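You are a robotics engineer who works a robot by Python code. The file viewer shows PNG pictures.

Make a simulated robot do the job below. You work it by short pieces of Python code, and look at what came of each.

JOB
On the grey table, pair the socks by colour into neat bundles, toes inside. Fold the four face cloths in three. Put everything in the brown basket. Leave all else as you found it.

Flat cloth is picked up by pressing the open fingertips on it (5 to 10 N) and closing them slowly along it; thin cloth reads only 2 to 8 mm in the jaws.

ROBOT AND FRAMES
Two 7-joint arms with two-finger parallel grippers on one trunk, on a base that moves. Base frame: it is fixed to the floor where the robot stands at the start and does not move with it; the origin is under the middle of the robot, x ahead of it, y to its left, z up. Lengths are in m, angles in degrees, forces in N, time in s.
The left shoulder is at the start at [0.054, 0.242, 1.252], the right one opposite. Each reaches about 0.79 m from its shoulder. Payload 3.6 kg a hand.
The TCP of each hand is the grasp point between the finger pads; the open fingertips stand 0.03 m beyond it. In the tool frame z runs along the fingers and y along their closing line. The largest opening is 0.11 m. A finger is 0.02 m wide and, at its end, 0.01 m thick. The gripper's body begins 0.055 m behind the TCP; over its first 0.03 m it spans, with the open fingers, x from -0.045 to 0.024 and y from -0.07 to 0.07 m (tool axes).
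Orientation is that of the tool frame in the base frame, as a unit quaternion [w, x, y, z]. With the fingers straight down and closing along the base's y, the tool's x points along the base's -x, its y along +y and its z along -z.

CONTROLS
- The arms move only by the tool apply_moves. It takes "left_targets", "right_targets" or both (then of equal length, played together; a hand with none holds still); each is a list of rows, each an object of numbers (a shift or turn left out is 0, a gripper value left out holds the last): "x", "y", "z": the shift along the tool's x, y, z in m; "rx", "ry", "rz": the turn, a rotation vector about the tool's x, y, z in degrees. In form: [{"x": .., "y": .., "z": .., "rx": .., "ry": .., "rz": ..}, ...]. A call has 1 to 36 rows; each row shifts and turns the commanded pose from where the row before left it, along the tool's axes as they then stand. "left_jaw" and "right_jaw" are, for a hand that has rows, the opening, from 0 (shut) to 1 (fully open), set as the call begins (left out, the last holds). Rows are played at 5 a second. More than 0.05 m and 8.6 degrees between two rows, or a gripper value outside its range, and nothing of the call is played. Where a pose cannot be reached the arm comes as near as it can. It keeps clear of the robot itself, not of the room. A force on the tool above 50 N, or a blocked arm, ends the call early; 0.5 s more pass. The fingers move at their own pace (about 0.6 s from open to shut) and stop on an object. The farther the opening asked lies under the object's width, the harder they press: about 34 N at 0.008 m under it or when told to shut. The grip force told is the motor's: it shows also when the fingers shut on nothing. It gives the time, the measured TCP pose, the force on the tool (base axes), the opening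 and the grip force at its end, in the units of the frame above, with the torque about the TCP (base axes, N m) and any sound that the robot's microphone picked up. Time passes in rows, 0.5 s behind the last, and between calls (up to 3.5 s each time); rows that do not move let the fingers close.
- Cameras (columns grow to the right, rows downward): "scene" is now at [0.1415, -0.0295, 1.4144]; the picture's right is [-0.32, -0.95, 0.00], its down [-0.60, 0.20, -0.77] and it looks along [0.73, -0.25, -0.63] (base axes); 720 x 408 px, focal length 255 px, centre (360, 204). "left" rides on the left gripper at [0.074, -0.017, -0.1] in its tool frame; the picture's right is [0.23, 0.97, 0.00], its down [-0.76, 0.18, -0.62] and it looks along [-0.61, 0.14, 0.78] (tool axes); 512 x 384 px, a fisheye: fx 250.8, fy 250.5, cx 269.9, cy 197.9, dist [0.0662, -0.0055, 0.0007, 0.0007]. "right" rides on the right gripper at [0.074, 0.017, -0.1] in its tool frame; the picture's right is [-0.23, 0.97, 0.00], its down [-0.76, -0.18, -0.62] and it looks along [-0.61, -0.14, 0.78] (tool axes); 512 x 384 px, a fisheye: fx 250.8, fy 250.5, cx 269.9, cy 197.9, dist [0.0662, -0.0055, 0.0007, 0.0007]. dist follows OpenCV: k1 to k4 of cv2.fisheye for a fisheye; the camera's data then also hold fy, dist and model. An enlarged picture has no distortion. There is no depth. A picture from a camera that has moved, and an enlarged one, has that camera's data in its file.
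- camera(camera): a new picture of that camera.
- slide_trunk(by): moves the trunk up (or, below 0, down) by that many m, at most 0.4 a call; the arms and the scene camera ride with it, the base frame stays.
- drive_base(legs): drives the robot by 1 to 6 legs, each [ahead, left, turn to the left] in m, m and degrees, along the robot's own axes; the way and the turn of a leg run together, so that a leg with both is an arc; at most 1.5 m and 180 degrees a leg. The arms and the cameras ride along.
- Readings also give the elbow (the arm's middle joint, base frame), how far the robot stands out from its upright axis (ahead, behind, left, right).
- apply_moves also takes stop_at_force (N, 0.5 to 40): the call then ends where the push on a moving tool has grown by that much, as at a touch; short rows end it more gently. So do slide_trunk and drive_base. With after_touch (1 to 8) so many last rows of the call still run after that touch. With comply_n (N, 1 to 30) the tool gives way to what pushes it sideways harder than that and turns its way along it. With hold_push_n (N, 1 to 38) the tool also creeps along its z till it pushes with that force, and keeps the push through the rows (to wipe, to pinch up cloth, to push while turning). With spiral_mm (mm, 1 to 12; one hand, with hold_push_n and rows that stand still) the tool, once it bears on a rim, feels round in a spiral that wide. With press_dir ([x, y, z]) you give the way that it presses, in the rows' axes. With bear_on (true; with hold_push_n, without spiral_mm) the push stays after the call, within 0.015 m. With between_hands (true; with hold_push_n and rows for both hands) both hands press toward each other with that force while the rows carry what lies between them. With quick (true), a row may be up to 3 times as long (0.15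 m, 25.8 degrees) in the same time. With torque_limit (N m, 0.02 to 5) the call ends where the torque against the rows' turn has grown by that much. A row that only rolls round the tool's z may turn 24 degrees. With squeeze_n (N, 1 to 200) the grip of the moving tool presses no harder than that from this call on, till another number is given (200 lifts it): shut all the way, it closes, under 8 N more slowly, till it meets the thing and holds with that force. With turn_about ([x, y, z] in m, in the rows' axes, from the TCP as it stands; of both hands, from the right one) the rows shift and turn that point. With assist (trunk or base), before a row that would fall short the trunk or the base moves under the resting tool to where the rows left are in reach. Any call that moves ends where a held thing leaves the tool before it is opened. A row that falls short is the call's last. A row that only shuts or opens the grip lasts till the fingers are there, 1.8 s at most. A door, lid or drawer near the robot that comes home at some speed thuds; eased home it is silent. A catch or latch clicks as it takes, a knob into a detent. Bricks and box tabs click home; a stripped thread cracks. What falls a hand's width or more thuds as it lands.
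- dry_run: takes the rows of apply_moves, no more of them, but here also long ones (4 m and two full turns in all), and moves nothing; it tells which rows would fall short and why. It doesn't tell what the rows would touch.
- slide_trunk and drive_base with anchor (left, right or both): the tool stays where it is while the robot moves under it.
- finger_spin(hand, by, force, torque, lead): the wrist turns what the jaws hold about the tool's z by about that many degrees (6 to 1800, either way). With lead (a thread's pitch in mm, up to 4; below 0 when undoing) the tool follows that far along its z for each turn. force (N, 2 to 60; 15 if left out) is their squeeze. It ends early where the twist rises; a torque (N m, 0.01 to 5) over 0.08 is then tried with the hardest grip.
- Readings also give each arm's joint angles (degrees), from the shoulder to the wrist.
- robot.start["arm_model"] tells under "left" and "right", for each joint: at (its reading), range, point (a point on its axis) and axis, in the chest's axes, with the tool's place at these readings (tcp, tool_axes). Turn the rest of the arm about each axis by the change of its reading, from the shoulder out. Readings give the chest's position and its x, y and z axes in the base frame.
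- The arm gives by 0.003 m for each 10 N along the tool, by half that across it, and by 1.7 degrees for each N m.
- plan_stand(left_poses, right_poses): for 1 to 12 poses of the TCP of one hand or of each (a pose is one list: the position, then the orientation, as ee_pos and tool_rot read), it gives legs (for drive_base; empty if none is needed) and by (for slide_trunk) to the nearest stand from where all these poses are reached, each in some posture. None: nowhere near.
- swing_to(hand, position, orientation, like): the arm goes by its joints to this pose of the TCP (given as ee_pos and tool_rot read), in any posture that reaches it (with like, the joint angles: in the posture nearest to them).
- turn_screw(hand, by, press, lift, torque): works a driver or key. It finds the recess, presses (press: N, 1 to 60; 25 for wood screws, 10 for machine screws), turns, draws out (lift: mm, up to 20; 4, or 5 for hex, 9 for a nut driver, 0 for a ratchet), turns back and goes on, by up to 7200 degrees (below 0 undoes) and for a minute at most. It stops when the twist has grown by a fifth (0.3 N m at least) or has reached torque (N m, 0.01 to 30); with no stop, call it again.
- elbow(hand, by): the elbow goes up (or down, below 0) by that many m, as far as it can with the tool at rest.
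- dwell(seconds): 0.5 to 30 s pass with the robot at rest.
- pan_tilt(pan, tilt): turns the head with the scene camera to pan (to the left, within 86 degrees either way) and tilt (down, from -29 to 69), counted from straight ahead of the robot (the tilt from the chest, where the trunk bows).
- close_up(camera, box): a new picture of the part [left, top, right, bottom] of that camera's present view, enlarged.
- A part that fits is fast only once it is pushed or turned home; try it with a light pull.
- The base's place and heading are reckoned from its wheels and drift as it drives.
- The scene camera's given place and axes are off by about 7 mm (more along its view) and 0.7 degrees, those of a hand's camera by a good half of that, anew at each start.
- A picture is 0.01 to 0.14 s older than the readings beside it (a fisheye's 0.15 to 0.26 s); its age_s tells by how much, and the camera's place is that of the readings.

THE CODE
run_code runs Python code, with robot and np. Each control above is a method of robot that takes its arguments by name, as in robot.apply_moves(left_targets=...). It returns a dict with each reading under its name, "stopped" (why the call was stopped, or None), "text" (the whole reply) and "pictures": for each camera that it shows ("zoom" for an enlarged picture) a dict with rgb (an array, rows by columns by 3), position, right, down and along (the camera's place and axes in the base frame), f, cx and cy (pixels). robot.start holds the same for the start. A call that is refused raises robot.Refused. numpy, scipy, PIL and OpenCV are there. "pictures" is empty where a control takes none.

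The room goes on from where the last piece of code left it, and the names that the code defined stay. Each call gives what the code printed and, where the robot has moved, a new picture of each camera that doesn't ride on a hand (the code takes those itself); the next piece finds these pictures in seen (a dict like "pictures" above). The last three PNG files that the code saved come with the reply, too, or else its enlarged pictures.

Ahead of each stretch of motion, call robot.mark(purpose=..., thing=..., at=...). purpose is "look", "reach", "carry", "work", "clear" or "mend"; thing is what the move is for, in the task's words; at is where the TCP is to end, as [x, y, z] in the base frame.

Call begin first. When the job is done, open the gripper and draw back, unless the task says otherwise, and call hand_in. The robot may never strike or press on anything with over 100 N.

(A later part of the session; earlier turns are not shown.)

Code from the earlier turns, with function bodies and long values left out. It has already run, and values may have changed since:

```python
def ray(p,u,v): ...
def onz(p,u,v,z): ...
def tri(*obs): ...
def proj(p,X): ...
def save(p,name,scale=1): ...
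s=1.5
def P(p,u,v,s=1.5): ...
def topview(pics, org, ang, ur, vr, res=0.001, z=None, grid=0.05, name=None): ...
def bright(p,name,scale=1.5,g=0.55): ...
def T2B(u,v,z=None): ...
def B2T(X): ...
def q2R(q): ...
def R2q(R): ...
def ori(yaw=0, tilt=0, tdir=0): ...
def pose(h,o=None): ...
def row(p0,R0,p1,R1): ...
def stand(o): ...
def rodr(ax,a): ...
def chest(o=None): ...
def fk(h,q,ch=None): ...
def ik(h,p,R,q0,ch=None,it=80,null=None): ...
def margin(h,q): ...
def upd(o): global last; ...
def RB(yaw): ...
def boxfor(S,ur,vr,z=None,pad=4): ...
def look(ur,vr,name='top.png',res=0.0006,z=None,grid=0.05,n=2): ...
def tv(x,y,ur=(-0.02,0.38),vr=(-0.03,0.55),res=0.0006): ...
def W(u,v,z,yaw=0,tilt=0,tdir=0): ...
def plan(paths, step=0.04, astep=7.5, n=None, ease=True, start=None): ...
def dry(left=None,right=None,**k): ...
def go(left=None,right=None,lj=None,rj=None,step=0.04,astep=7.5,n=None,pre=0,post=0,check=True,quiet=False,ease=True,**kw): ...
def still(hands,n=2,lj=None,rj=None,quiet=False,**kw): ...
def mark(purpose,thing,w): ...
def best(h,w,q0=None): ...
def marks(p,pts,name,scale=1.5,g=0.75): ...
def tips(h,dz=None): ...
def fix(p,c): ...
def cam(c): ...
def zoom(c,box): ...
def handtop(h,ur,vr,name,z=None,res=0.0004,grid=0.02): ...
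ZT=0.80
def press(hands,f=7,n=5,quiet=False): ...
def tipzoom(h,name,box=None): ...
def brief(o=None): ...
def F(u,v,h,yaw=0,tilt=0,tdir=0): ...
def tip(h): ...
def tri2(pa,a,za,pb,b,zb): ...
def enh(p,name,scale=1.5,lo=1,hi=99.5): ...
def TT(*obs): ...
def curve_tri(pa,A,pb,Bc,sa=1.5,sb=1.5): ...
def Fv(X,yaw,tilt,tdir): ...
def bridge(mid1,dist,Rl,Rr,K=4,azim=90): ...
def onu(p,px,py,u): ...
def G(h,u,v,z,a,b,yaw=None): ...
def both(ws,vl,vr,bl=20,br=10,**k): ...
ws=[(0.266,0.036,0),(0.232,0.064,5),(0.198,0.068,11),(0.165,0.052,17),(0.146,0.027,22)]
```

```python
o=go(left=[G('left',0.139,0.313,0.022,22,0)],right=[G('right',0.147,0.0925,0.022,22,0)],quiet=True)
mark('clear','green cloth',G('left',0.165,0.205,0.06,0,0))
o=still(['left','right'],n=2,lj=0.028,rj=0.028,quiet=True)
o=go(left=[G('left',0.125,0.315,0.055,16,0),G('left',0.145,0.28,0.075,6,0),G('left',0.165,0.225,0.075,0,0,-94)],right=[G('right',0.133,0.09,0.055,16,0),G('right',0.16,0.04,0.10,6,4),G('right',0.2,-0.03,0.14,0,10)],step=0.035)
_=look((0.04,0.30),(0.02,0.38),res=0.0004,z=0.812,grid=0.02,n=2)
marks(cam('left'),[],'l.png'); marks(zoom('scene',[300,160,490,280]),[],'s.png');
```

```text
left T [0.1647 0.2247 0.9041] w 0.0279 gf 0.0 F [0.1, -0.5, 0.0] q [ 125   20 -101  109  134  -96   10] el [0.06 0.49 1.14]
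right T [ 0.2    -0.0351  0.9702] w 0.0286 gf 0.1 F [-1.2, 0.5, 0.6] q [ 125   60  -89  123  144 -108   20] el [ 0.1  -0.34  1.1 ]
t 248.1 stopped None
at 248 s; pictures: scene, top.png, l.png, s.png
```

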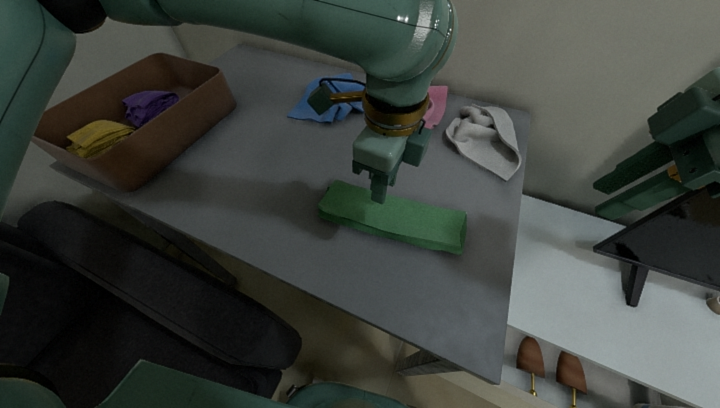

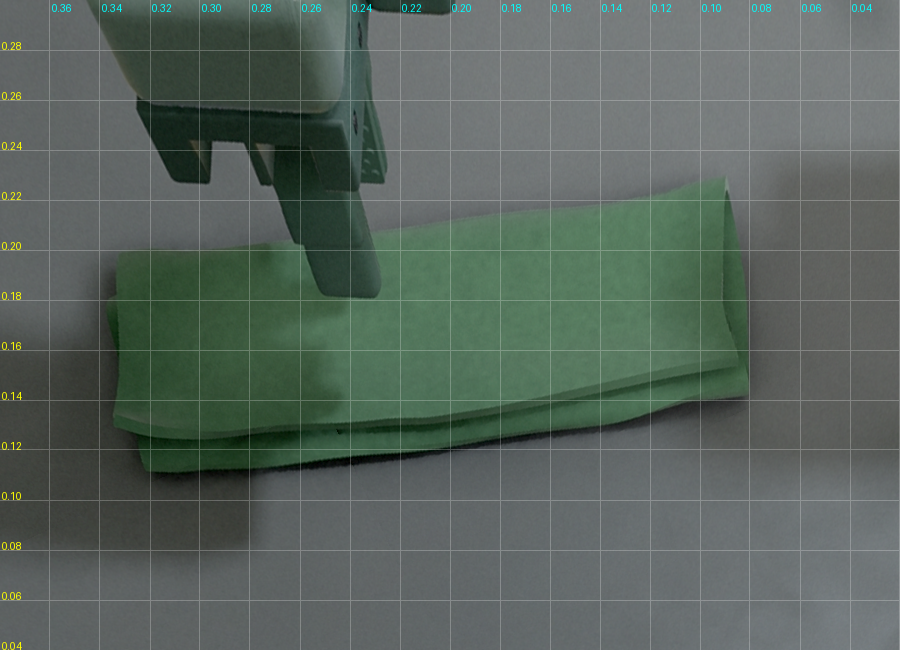

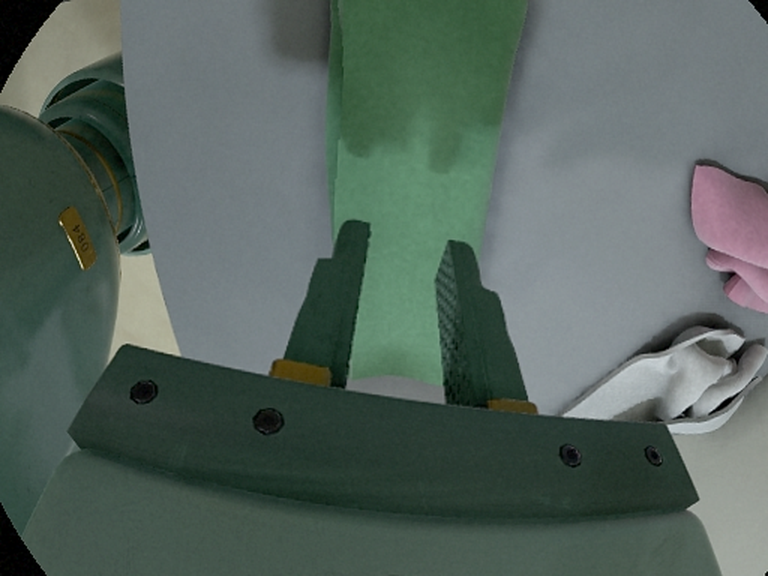

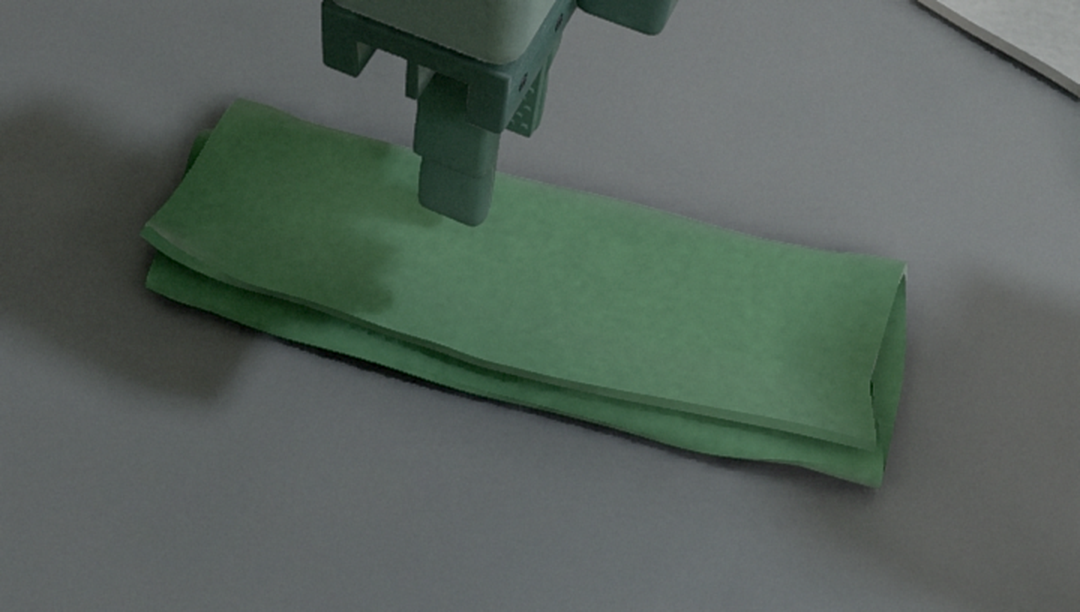

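```python
mark('reach','folded green cloth',F(0.166,0.206,0.002,-84))
o=go(left=[F(0.166,0.207,0.04,-84),F(0.166,0.206,0.0025,-84)],lj=0.106,step=0.016,quiet=True)
marks(cam('left'),[],'l0.png')
o=still(['left'],n=5,lj=0.027,squeeze_n=7)
marks(cam('left'),[],'l.png'); marks(zoom('scene',[300,160,490,280]),[],'s.png');
```

```text
left T [0.1665 0.2058 0.8323] w 0.0258 gf 1.8 F [0.3, -0.4, 1.1] q [ 118   16 -106  107  122  -89   20] el [0.08 0.47 1.1 ]
right T [ 0.1997 -0.0353  0.9706] w 0.0286 gf 0.0 F [-0.7, 0.3, 0.7] q [ 125   60  -89  123  144 -108   20] el [ 0.1  -0.34  1.11]
t 255.5 stopped None
at 256 s; pictures: scene, l0.png, l.png, s.png
```

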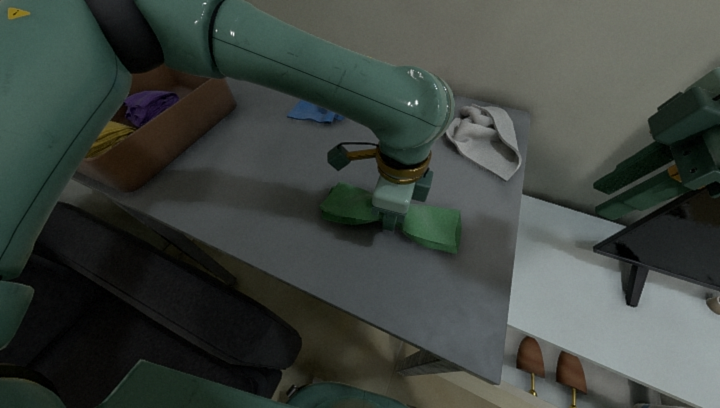

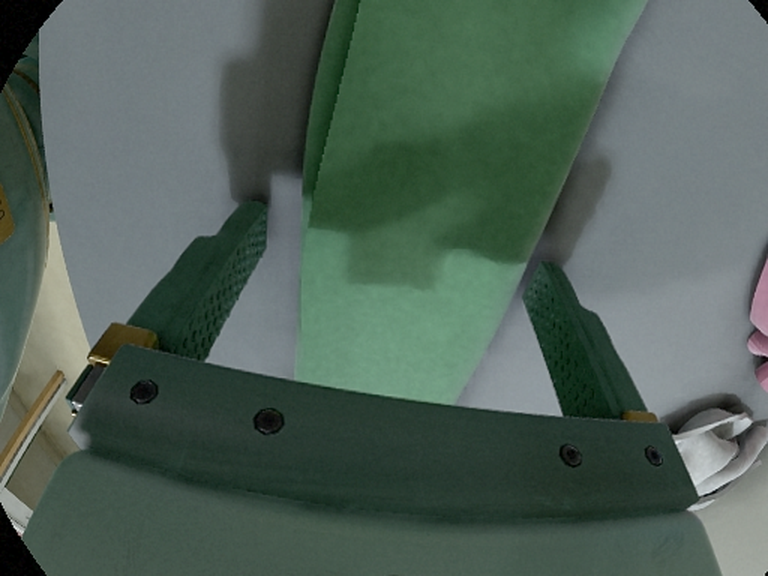

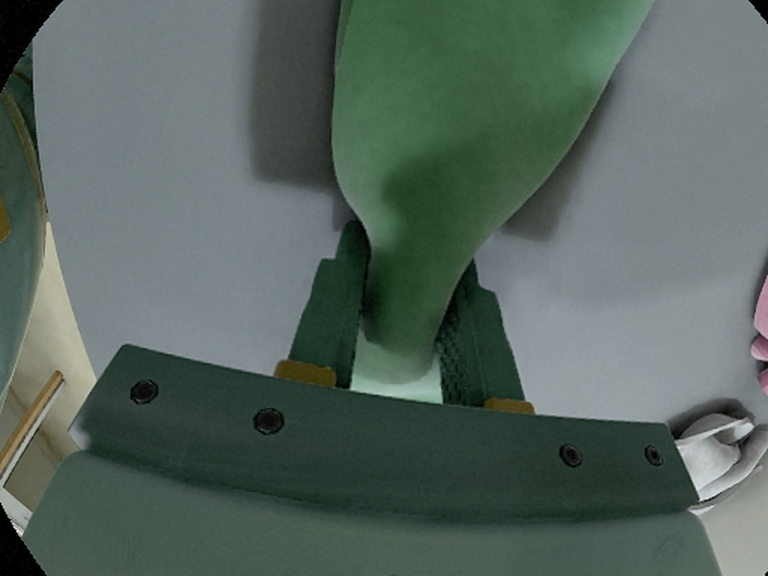

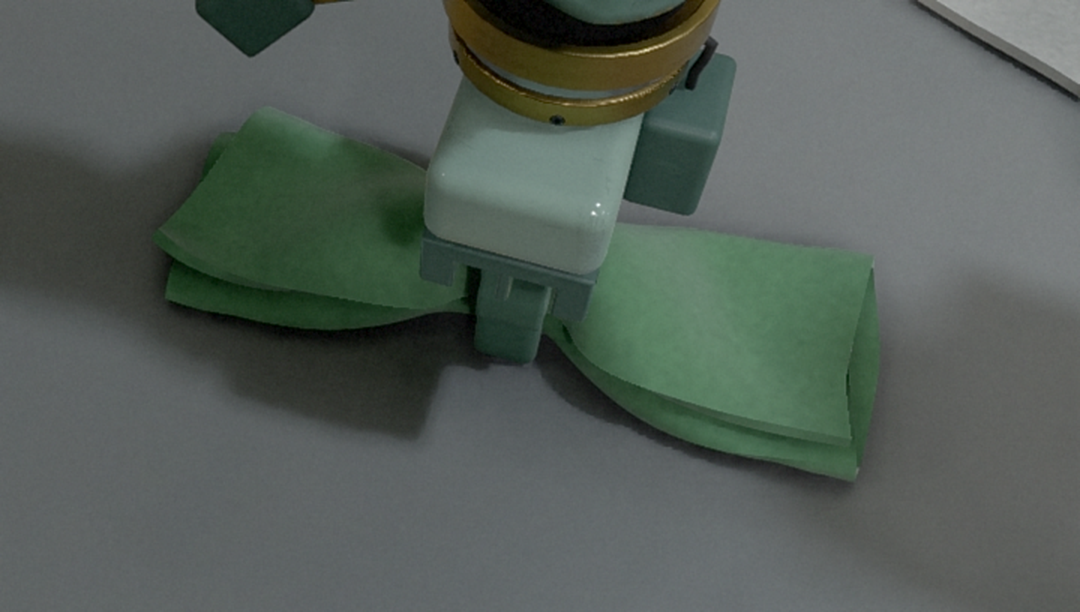

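```python
mark('carry','folded green cloth',F(0.165,0.735,0.014,0))
o=go(left=[F(0.166,0.212,0.05,-84),F(0.166,0.27,0.125,-78),F(0.166,0.34,0.15,-68)],step=0.025)
marks(cam('left'),[],'l.png'); zs=zoom('scene',[180,70,420,230]); marks(zs,[],'s.png');
```

```text
left T [0.1653 0.3408 0.9798] w 0.0258 gf 1.1 F [-0.1, -0.1, -0.6] q [ 138   38 -106  110  147 -104   22] el [-0.01  0.57  1.18]
right T [ 0.1998 -0.0354  0.9705] w 0.0286 gf 0.1 F [-0.7, -0.2, 0.5] q [ 125   60  -89  123  144 -108   20] el [ 0.1  -0.34  1.1 ]
t 257.9 stopped None
at 259 s; pictures: scene, l.png, s.png
```

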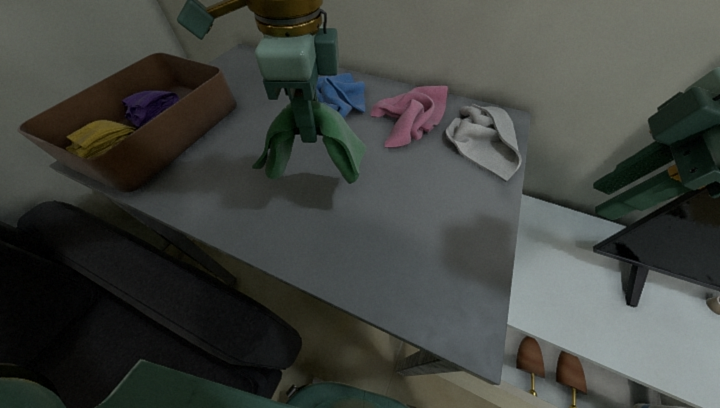

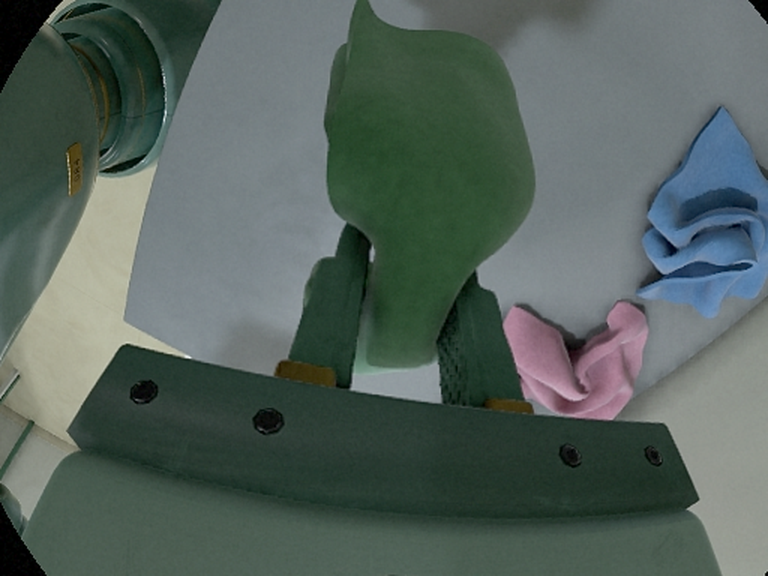

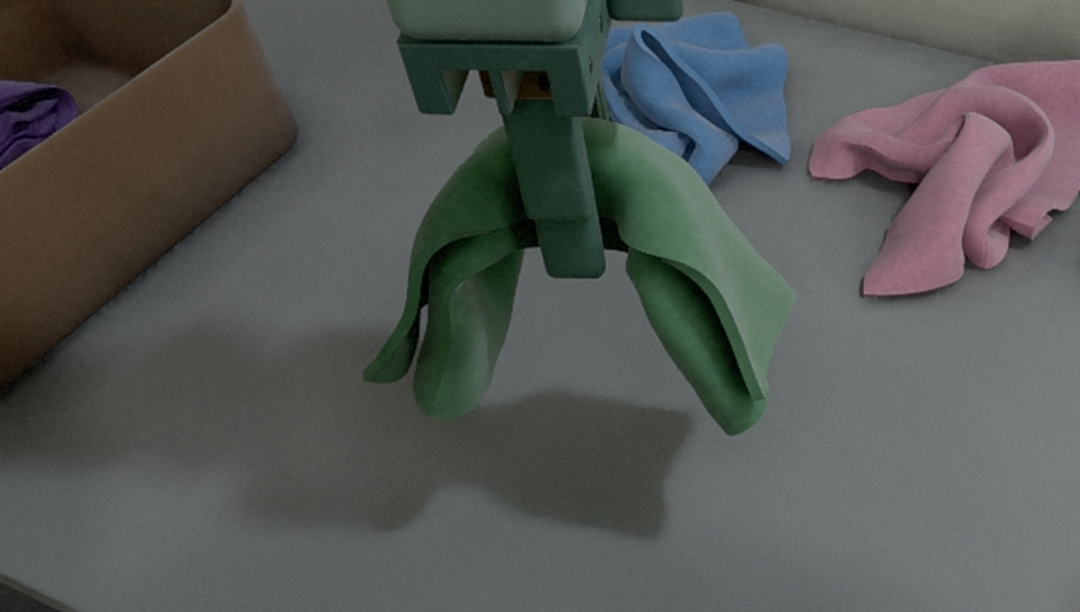

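```python
mark('mend','folded green cloth',F(0.175,0.25,0.01,-80))
o=go(left=[F(0.165,0.345,0.125,-80,35,-80)],step=0.02)
zs=zoom('scene',[200,90,440,250]); marks(zs,[],'s.png'); marks(cam('left'),[],'l.png')
# plane grid for reading heights: vertical plane through the strip's near side
pts=[T2B(0.165-0.04-0.176*(v-0.345),v,ZT+h) for v in np.arange(0.22,0.46,0.02) for h in np.arange(0,0.17,0.02)]
marks(zs,pts,'s2.png');
```

```text
left T [0.1625 0.3621 0.9499] w 0.0258 gf 0.9 F [-1.4, 0.0, 0.7] q [117  61 -91 115 141 -79 -17] el [-0.08  0.65  1.08]
right T [ 0.1997 -0.0353  0.9707] w 0.0286 gf 0.1 F [-0.7, 0.2, 0.4] q [ 126   60  -89  123  144 -108   20] el [ 0.1  -0.34  1.1 ]
t 260.4 stopped None
at 261 s; pictures: scene, s.png, l.png, s2.png
```

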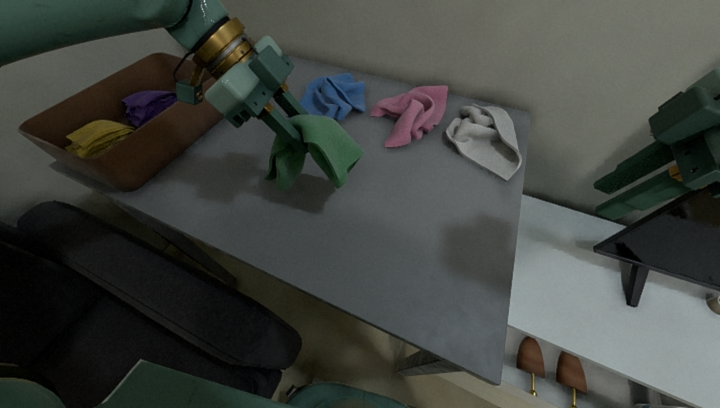

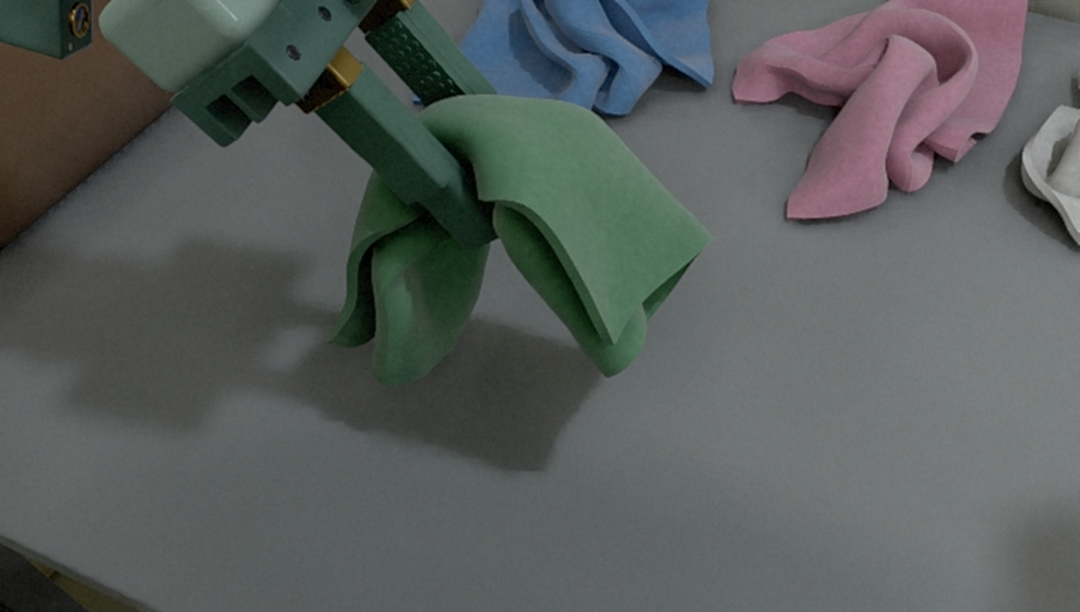

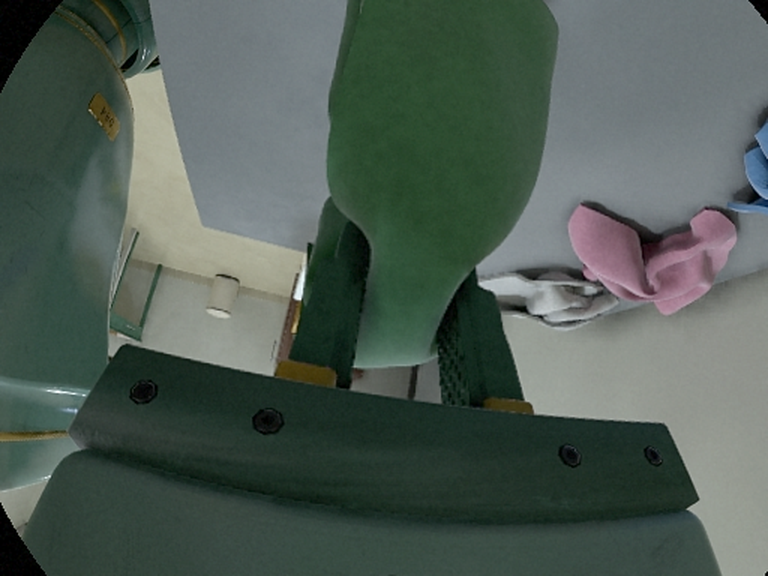

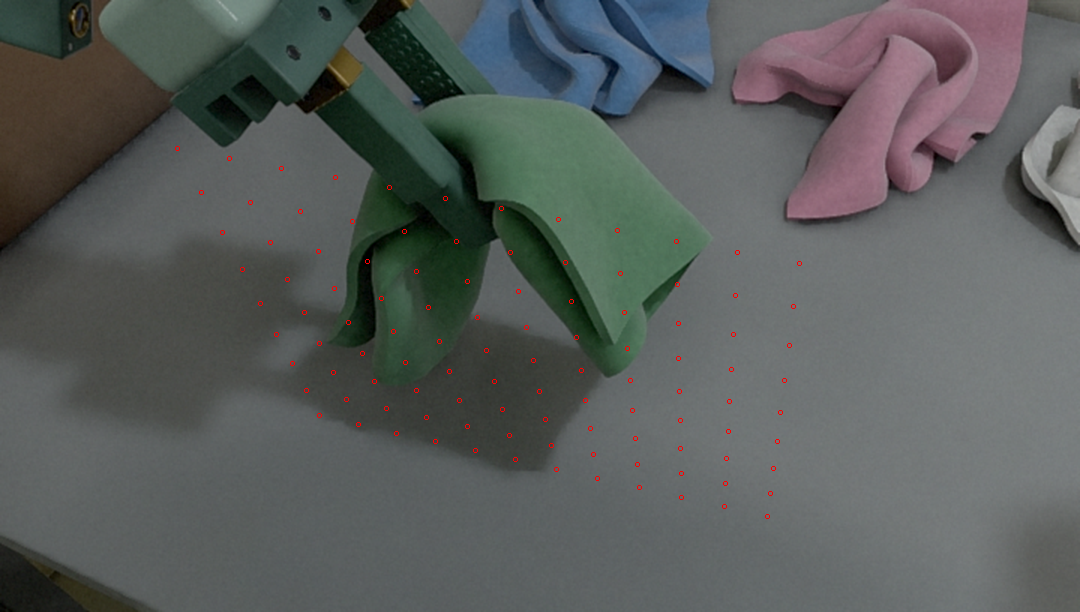

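```python
def Pk(t,h,tilt): return F(0.165+0.1736*t,0.345-0.985*t,h,-80,tilt,-80)
o=go(left=[Pk(0.015,0.09,35),Pk(0.06,0.062,35),Pk(0.115,0.05,35)],step=0.016,quiet=True)
marks(zoom('scene',[240,120,480,280]),[],'s0.png')
o=go(left=[Pk(0.10,0.03,26),Pk(0.075,0.015,13),Pk(0.05,0.007,0)],step=0.014)
marks(zoom('scene',[240,120,480,280]),[],'s.png'); marks(cam('left'),[],'l.png');
```

```text
left T [0.1739 0.2962 0.8374] w 0.0258 gf 0.8 F [-0.4, -0.8, 0.1] q [ 122   30 -112  112  122  -86   12] el [0.04 0.54 1.11]
right T [ 0.1997 -0.0352  0.9707] w 0.0286 gf 0.1 F [-0.8, 0.3, 0.4] q [ 125   60  -89  123  144 -108   20] el [ 0.1  -0.33  1.1 ]
t 265.1 stopped None
at 265 s; pictures: scene, s0.png, s.png, l.png
```

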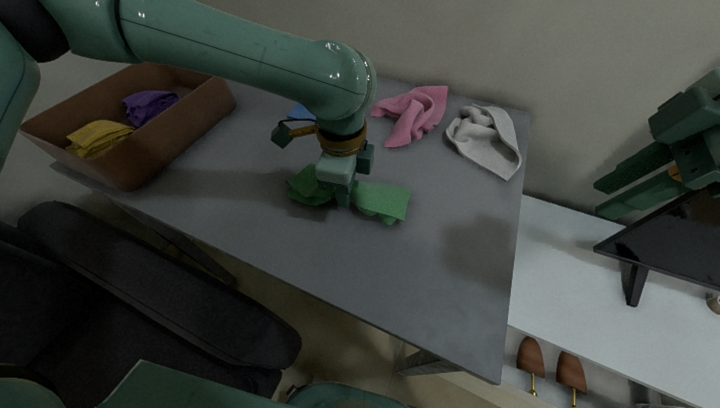

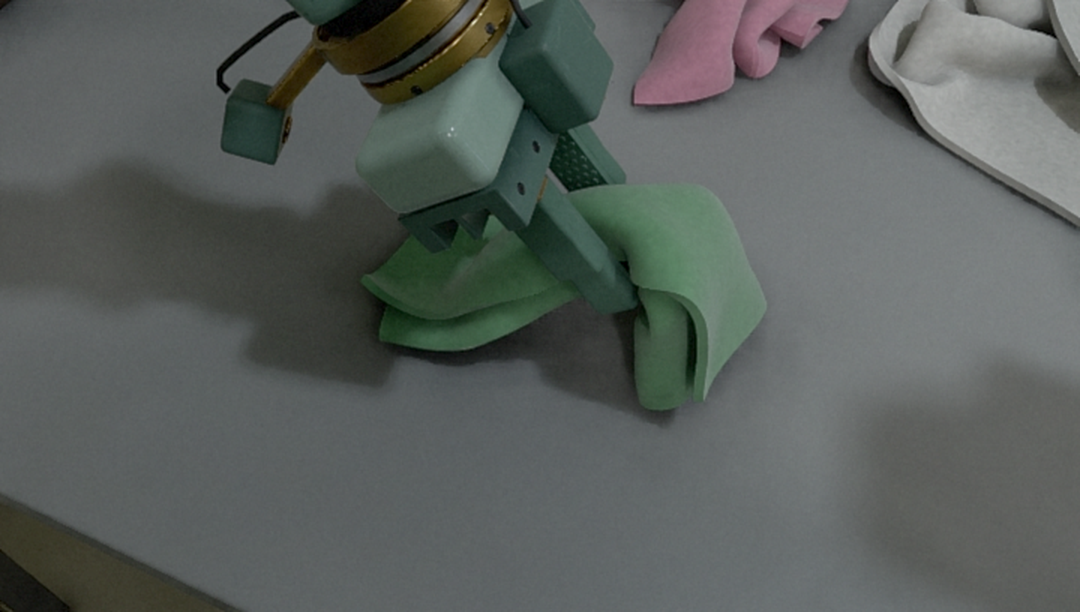

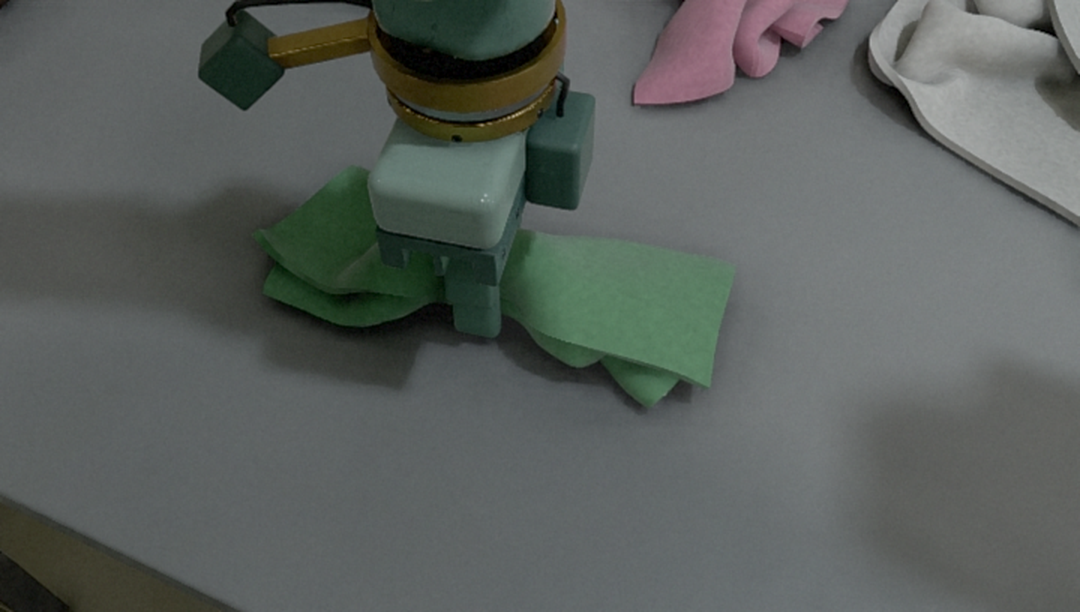

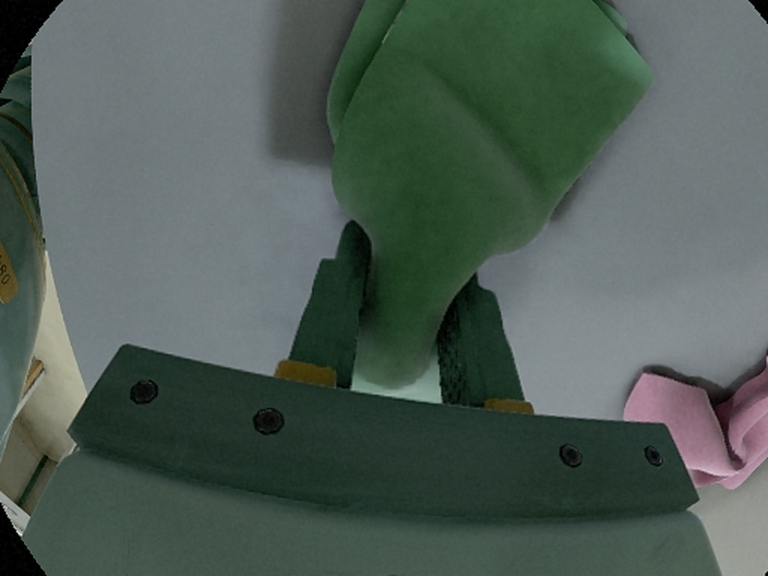

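```python
o=still(['left'],n=3,lj=0.108,quiet=True)
o=go(left=[Pk(0.045,0.045,0),Pk(-0.025,0.05,0)],step=0.03)
_=look((0.04,0.30),(0.12,0.48),res=0.0004,z=0.812,grid=0.02,n=2)
_=handtop('left',(0.06,0.28),(0.26,0.46),'l.png',z=0.812,res=0.0004)
marks(zoom('scene',[260,140,440,250]),[],'s.png');
```

```text
left T [0.1606 0.3696 0.8798] w 0.1074 gf 0.1 F [0.0, -0.2, 0.3] q [ 128   44 -111  116  129  -93    5] el [-0.02  0.59  1.13]
right T [ 0.1997 -0.0353  0.9706] w 0.0286 gf 0.1 F [-1.5, 0.5, 0.3] q [ 125   60  -89  123  144 -108   20] el [ 0.1  -0.33  1.1 ]
t 267.9 stopped None
at 268 s; pictures: scene, top.png, l.png, s.png
```

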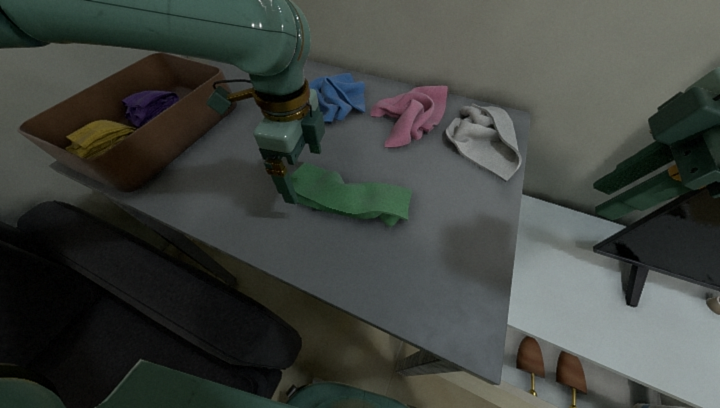

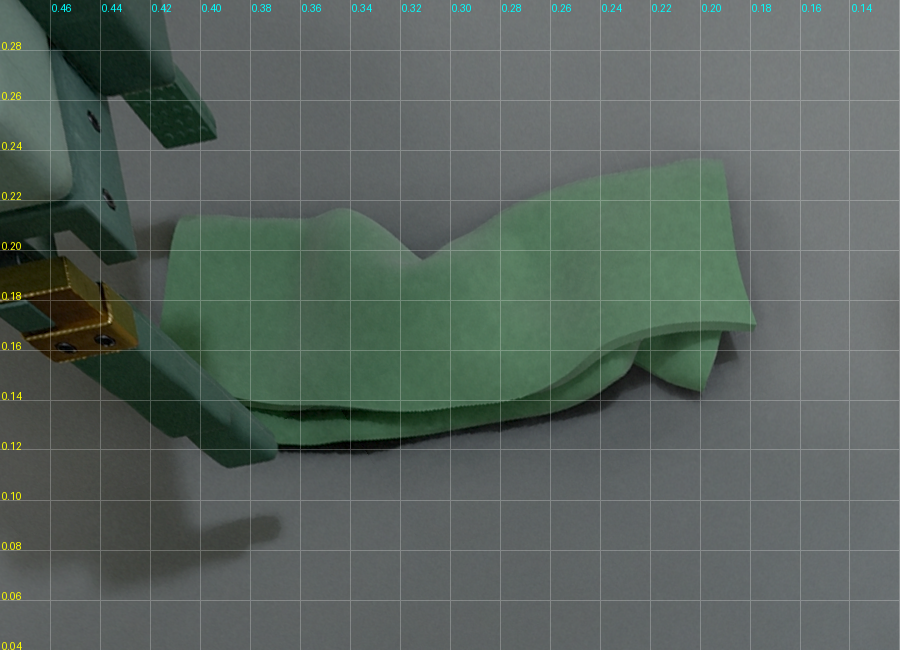

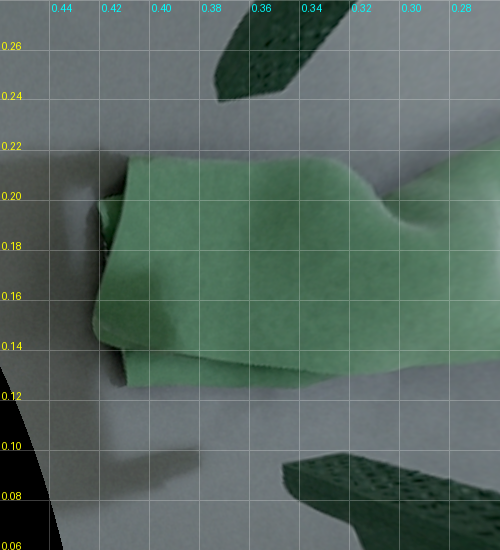

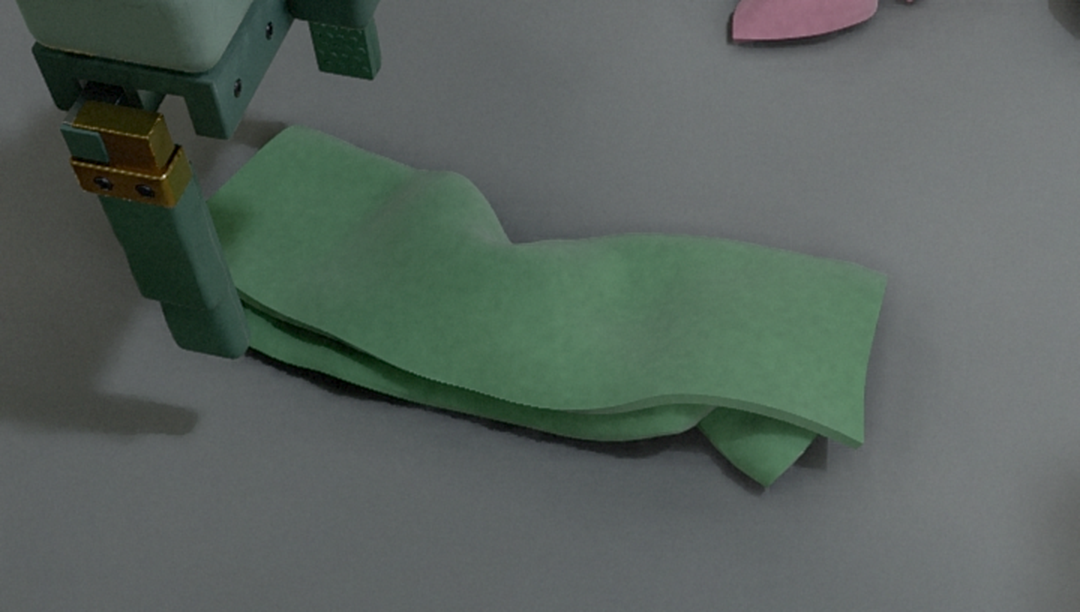

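```python
dry(left=[F(0.171,0.378,0.003,-90),F(0.171,0.34,0.12,-90),F(0.18,0.35,0.23,-75,10,0),F(0.2,0.52,0.32,-35,28,25),F(0.225,0.73,0.32,0,26,38),F(0.235,0.732,0.21,0,20,38),F(0.07,0.735,0.014,0)])
mark('reach','folded green cloth',F(0.171,0.378,0.002,-90))
o=go(left=[F(0.171,0.378,0.03,-90),F(0.171,0.378,0.0025,-90)],step=0.018,quiet=True)
o=still(['left'],n=5,lj=0.026,squeeze_n=7)
marks(cam('left'),[],'l0.png')
mark('carry','folded green cloth',F(0.07,0.735,0.014,0))
o=go(left=[F(0.171,0.37,0.05,-90),F(0.173,0.335,0.15,-88,3,0),F(0.18,0.34,0.245,-78,14,0)],step=0.025)
marks(cam('left'),[],'l.png'); marks(zoom('scene',[200,20,480,230]),[],'s.png');
```

```text
DRY: every row is in reach
left T [0.1706 0.3777 0.8322] w 0.0241 gf 1.5 F [1.0, 0.7, 1.8] q [ 120   44 -110  114  121  -91   -6] el [-0.01  0.6   1.09]
right T [ 0.1997 -0.0351  0.9706] w 0.0286 gf 0.1 F [-1.0, 0.3, 0.4] q [ 125   60  -89  123  144 -108   20] el [ 0.1  -0.33  1.1 ]
t 275.0 stopped None
left T [0.1732 0.3398 1.0747] w 0.0241 gf 0.2 F [-0.6, -0.6, 0.6] q [ 152   39 -104  109  148 -104   11] el [-0.05  0.56  1.22]
right T [ 0.1997 -0.0354  0.9705] w 0.0286 gf 0.0 F [-1.0, 0.2, 0.3] q [ 126   60  -89  123  144 -108   20] el [ 0.1  -0.33  1.1 ]
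t 277.6 stopped None
at 278 s; pictures: scene, l0.png, l.png, s.png
```

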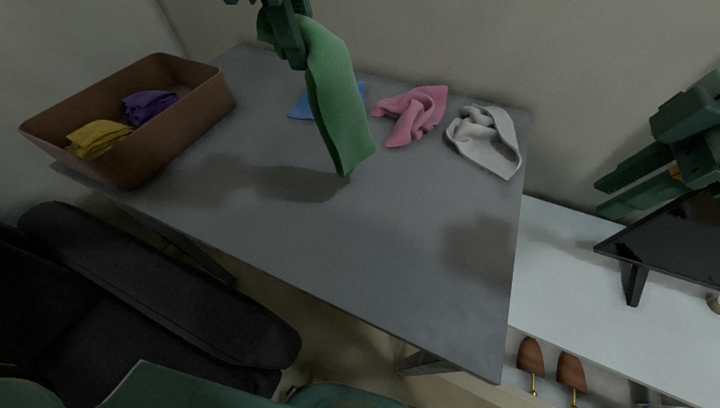

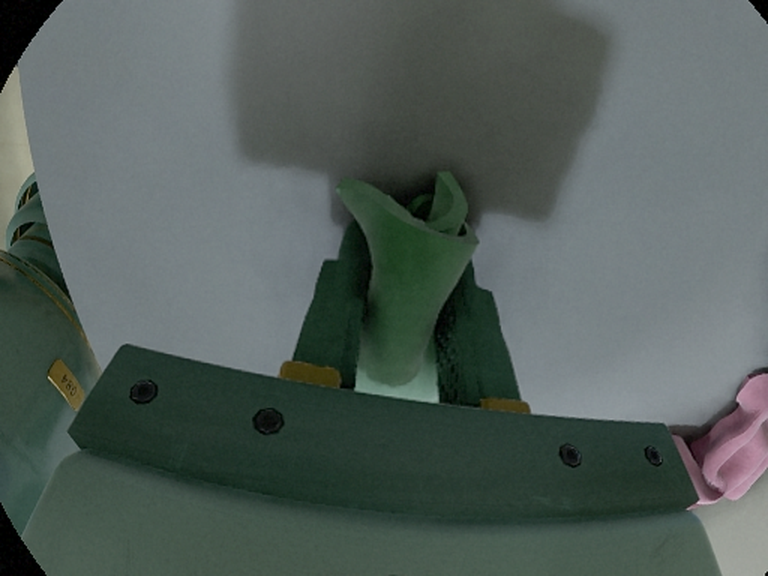

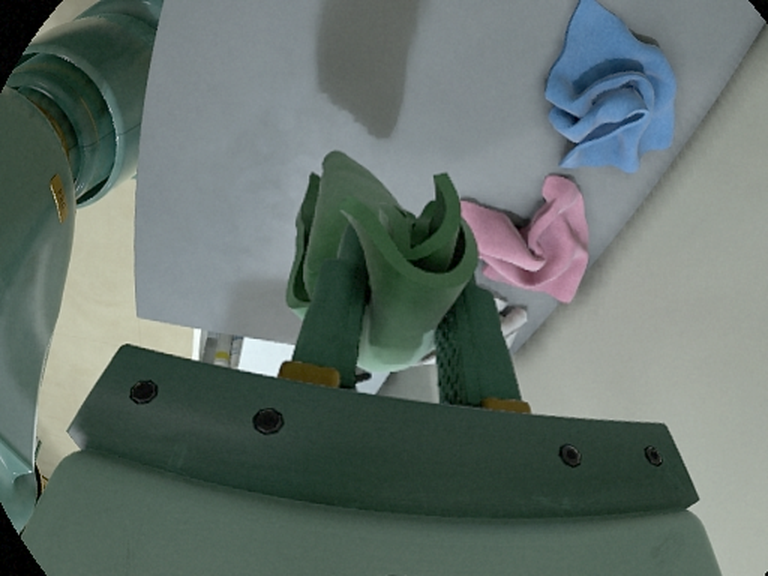

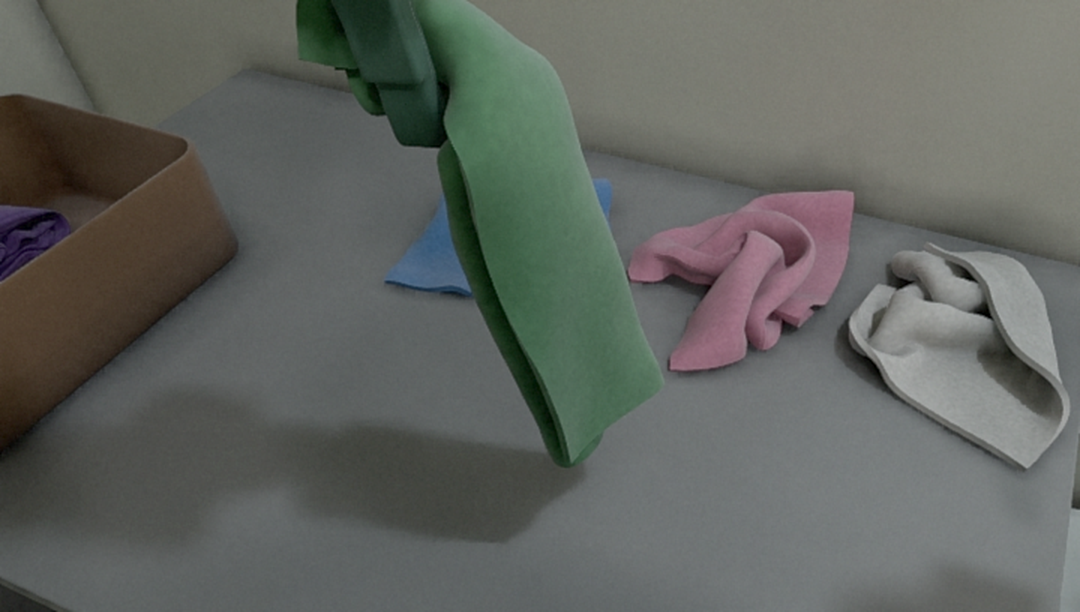

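```python
zs=zoom('scene',[200,20,480,230]); L=cam('left')
print(TT(P(zs,565,465),P(L,335,152)),TT(P(zs,570,458),P(L,314,175)),tip('left'))
o=go(left=[F(0.19,0.46,0.295,-48,22,18),F(0.20,0.64,0.30,-12,22,35),F(0.205,0.733,0.285,0,20,38)],lj=0.02,step=0.04,post=2)
bx=[T2B(u,v,ZT+h) for u in np.linspace(0.005,0.322,9) for v in (0.668,0.883) for h in (0.09,)]+[T2B(u,v,ZT+h) for v in np.linspace(0.668,0.883,6) for u in (0.005,0.322) for h in (0.09,)]
L=cam('left'); zs=zoom('scene',[10,0,300,190]); marks(L,bx,'l.png',g=0.65); marks(zs,[],'s.png',g=0.65);
```

```text
(array([0.1815, 0.2981, 0.0436]), [0.0032, 0.0032]) (array([0.1653, 0.285 , 0.0738]), [0.0023, 0.0023]) [0.1803 0.3399 0.2456]
left T [0.1975 0.7269 1.1114] w 0.0187 gf 3.3 F [0.4, -0.8, 0.4] q [ 146   59 -104   64  132 -123   33] el [-0.11  0.63  1.16]
right T [ 0.1997 -0.0352  0.9707] w 0.0286 gf 0.1 F [-0.8, -0.1, 0.5] q [ 125   60  -89  123  144 -108   20] el [ 0.1  -0.34  1.11]
t 282.0 stopped None
at 282 s; pictures: scene, l.png, s.png
```

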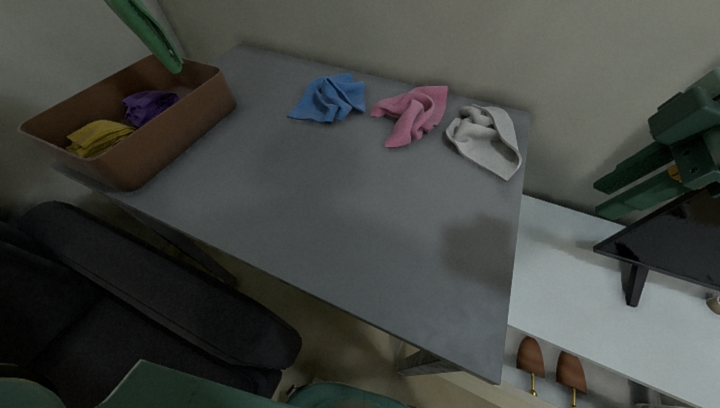

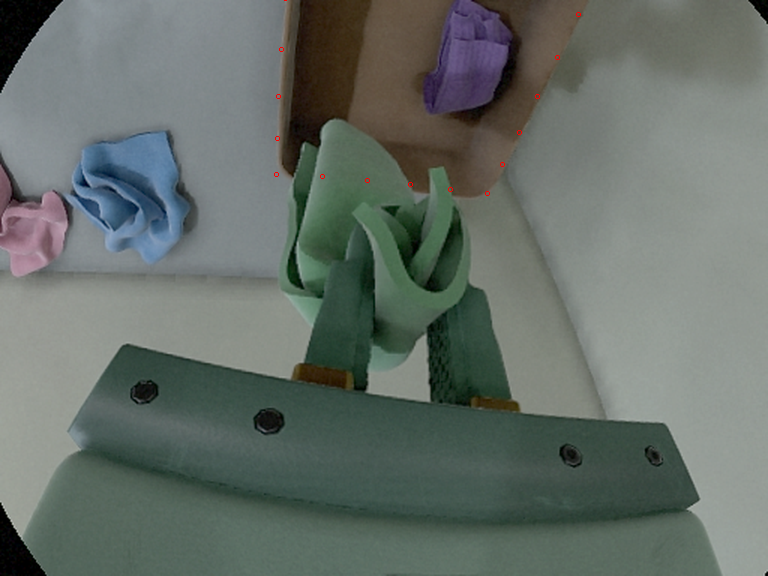

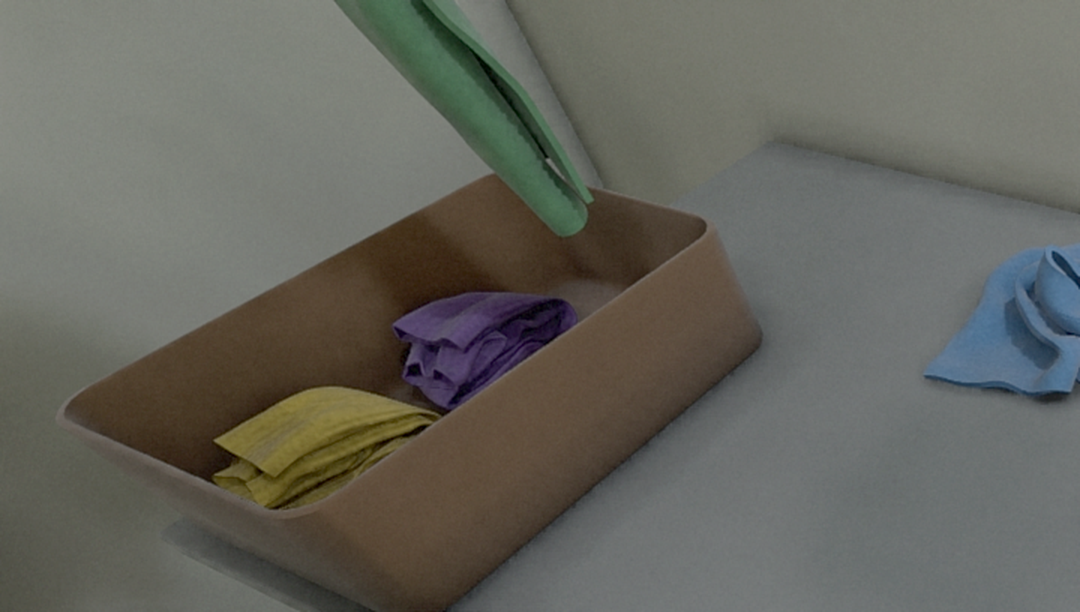

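```python
print(TT(P(zs,570,235),P(L,335,120)),TT(P(zs,592,200),P(L,305,143)),tip('left'))
print(B2T(onz(L,283/s,150/s,0.89)),B2T(onz(L,290/s,20/s,0.89)),B2T(onz(L,450/s,195/s,0.89)),B2T(onz(L,427/s,110/s,0.82)))
```

```text
(array([0.2454, 0.7139, 0.112 ]), [0.002, 0.002]) (array([0.2567, 0.6923, 0.1323]), [0.0011, 0.0011]) [0.2056 0.7331 0.2832]
[0.2944 0.6731 0.89  ] [0.1798 0.6723 0.89  ] [0.3297 0.8425 0.89  ] [0.2734 0.8139 0.82  ]
at 282 s; pictures: none, as the robot has not moved
```

```python
o=go(left=[F(0.238,0.734,0.205,0,20,38),F(0.226,0.734,0.17,0,17,38),F(0.18,0.734,0.122,0,11,38),F(0.125,0.734,0.072,0,4,38),F(0.085,0.734,0.034,0),F(0.068,0.734,0.016,0)],step=0.02)
L=cam('left'); marks(L,[],'l.png',g=0.6); marks(zoom('scene',[10,30,260,200]),[],'s.png',g=0.6);
```

```text
left T [0.0686 0.734  0.8454] w 0.0187 gf 2.2 F [0.2, -0.4, 0.6] q [ 122   86 -109   90  124 -104   26] el [-0.22  0.67  1.05]
right T [ 0.1996 -0.0351  0.9707] w 0.0286 gf 0.0 F [-1.0, 0.0, 0.1] q [ 125   60  -89  123  144 -108   20] el [ 0.1  -0.34  1.11]
t 287.5 stopped None
at 287 s; pictures: scene, l.png, s.png
```

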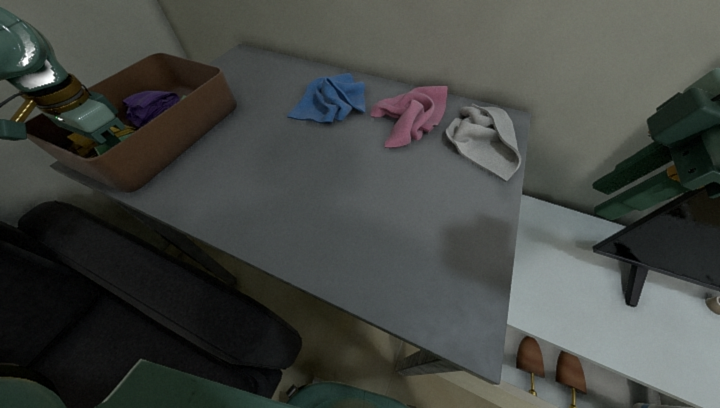

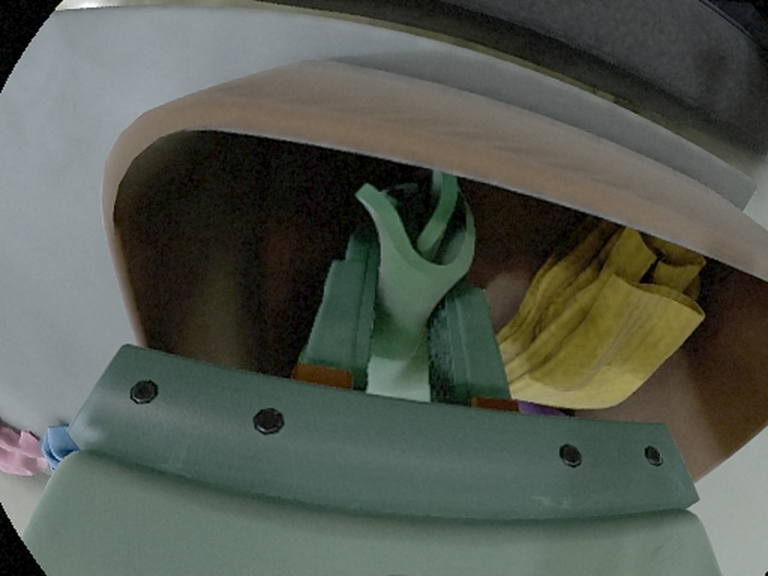

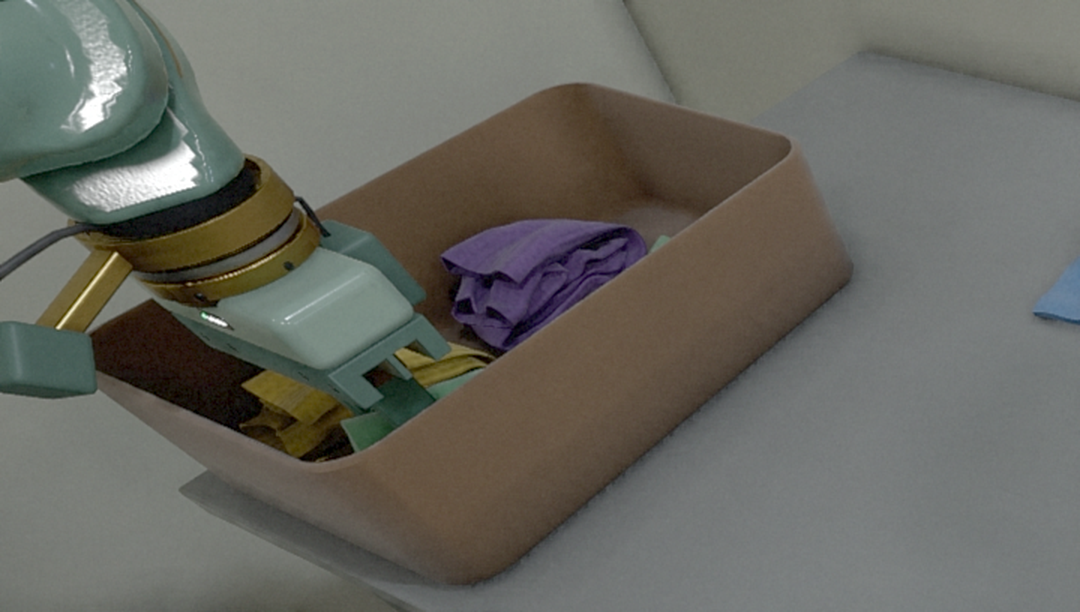

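```python
mark('clear','folded green cloth',F(0.14,0.72,0.17,0))
o=still(['left'],n=3,lj=0.074,quiet=True)
o=go(left=[F(0.068,0.734,0.07,0),F(0.13,0.725,0.17,-5)],step=0.03)
L=cam('left'); marks(L,[],'l.png',g=0.55); _=handtop('left',(-0.02,0.34),(0.64,0.92),'t.png',z=0.82,res=0.0005)
```

```text
left T [0.1293 0.7258 1.0003] w 0.0745 gf 0.0 F [0.1, -0.4, 0.5] q [ 136   70 -104   73  146 -134   37] el [-0.14  0.66  1.11]
right T [ 0.1996 -0.035   0.9707] w 0.0286 gf 0.1 F [-0.6, 0.4, 0.0] q [ 125   60  -89  123  144 -108   20] el [ 0.1  -0.34  1.11]
t 290.5 stopped None
at 290 s; pictures: scene, l.png, t.png
```

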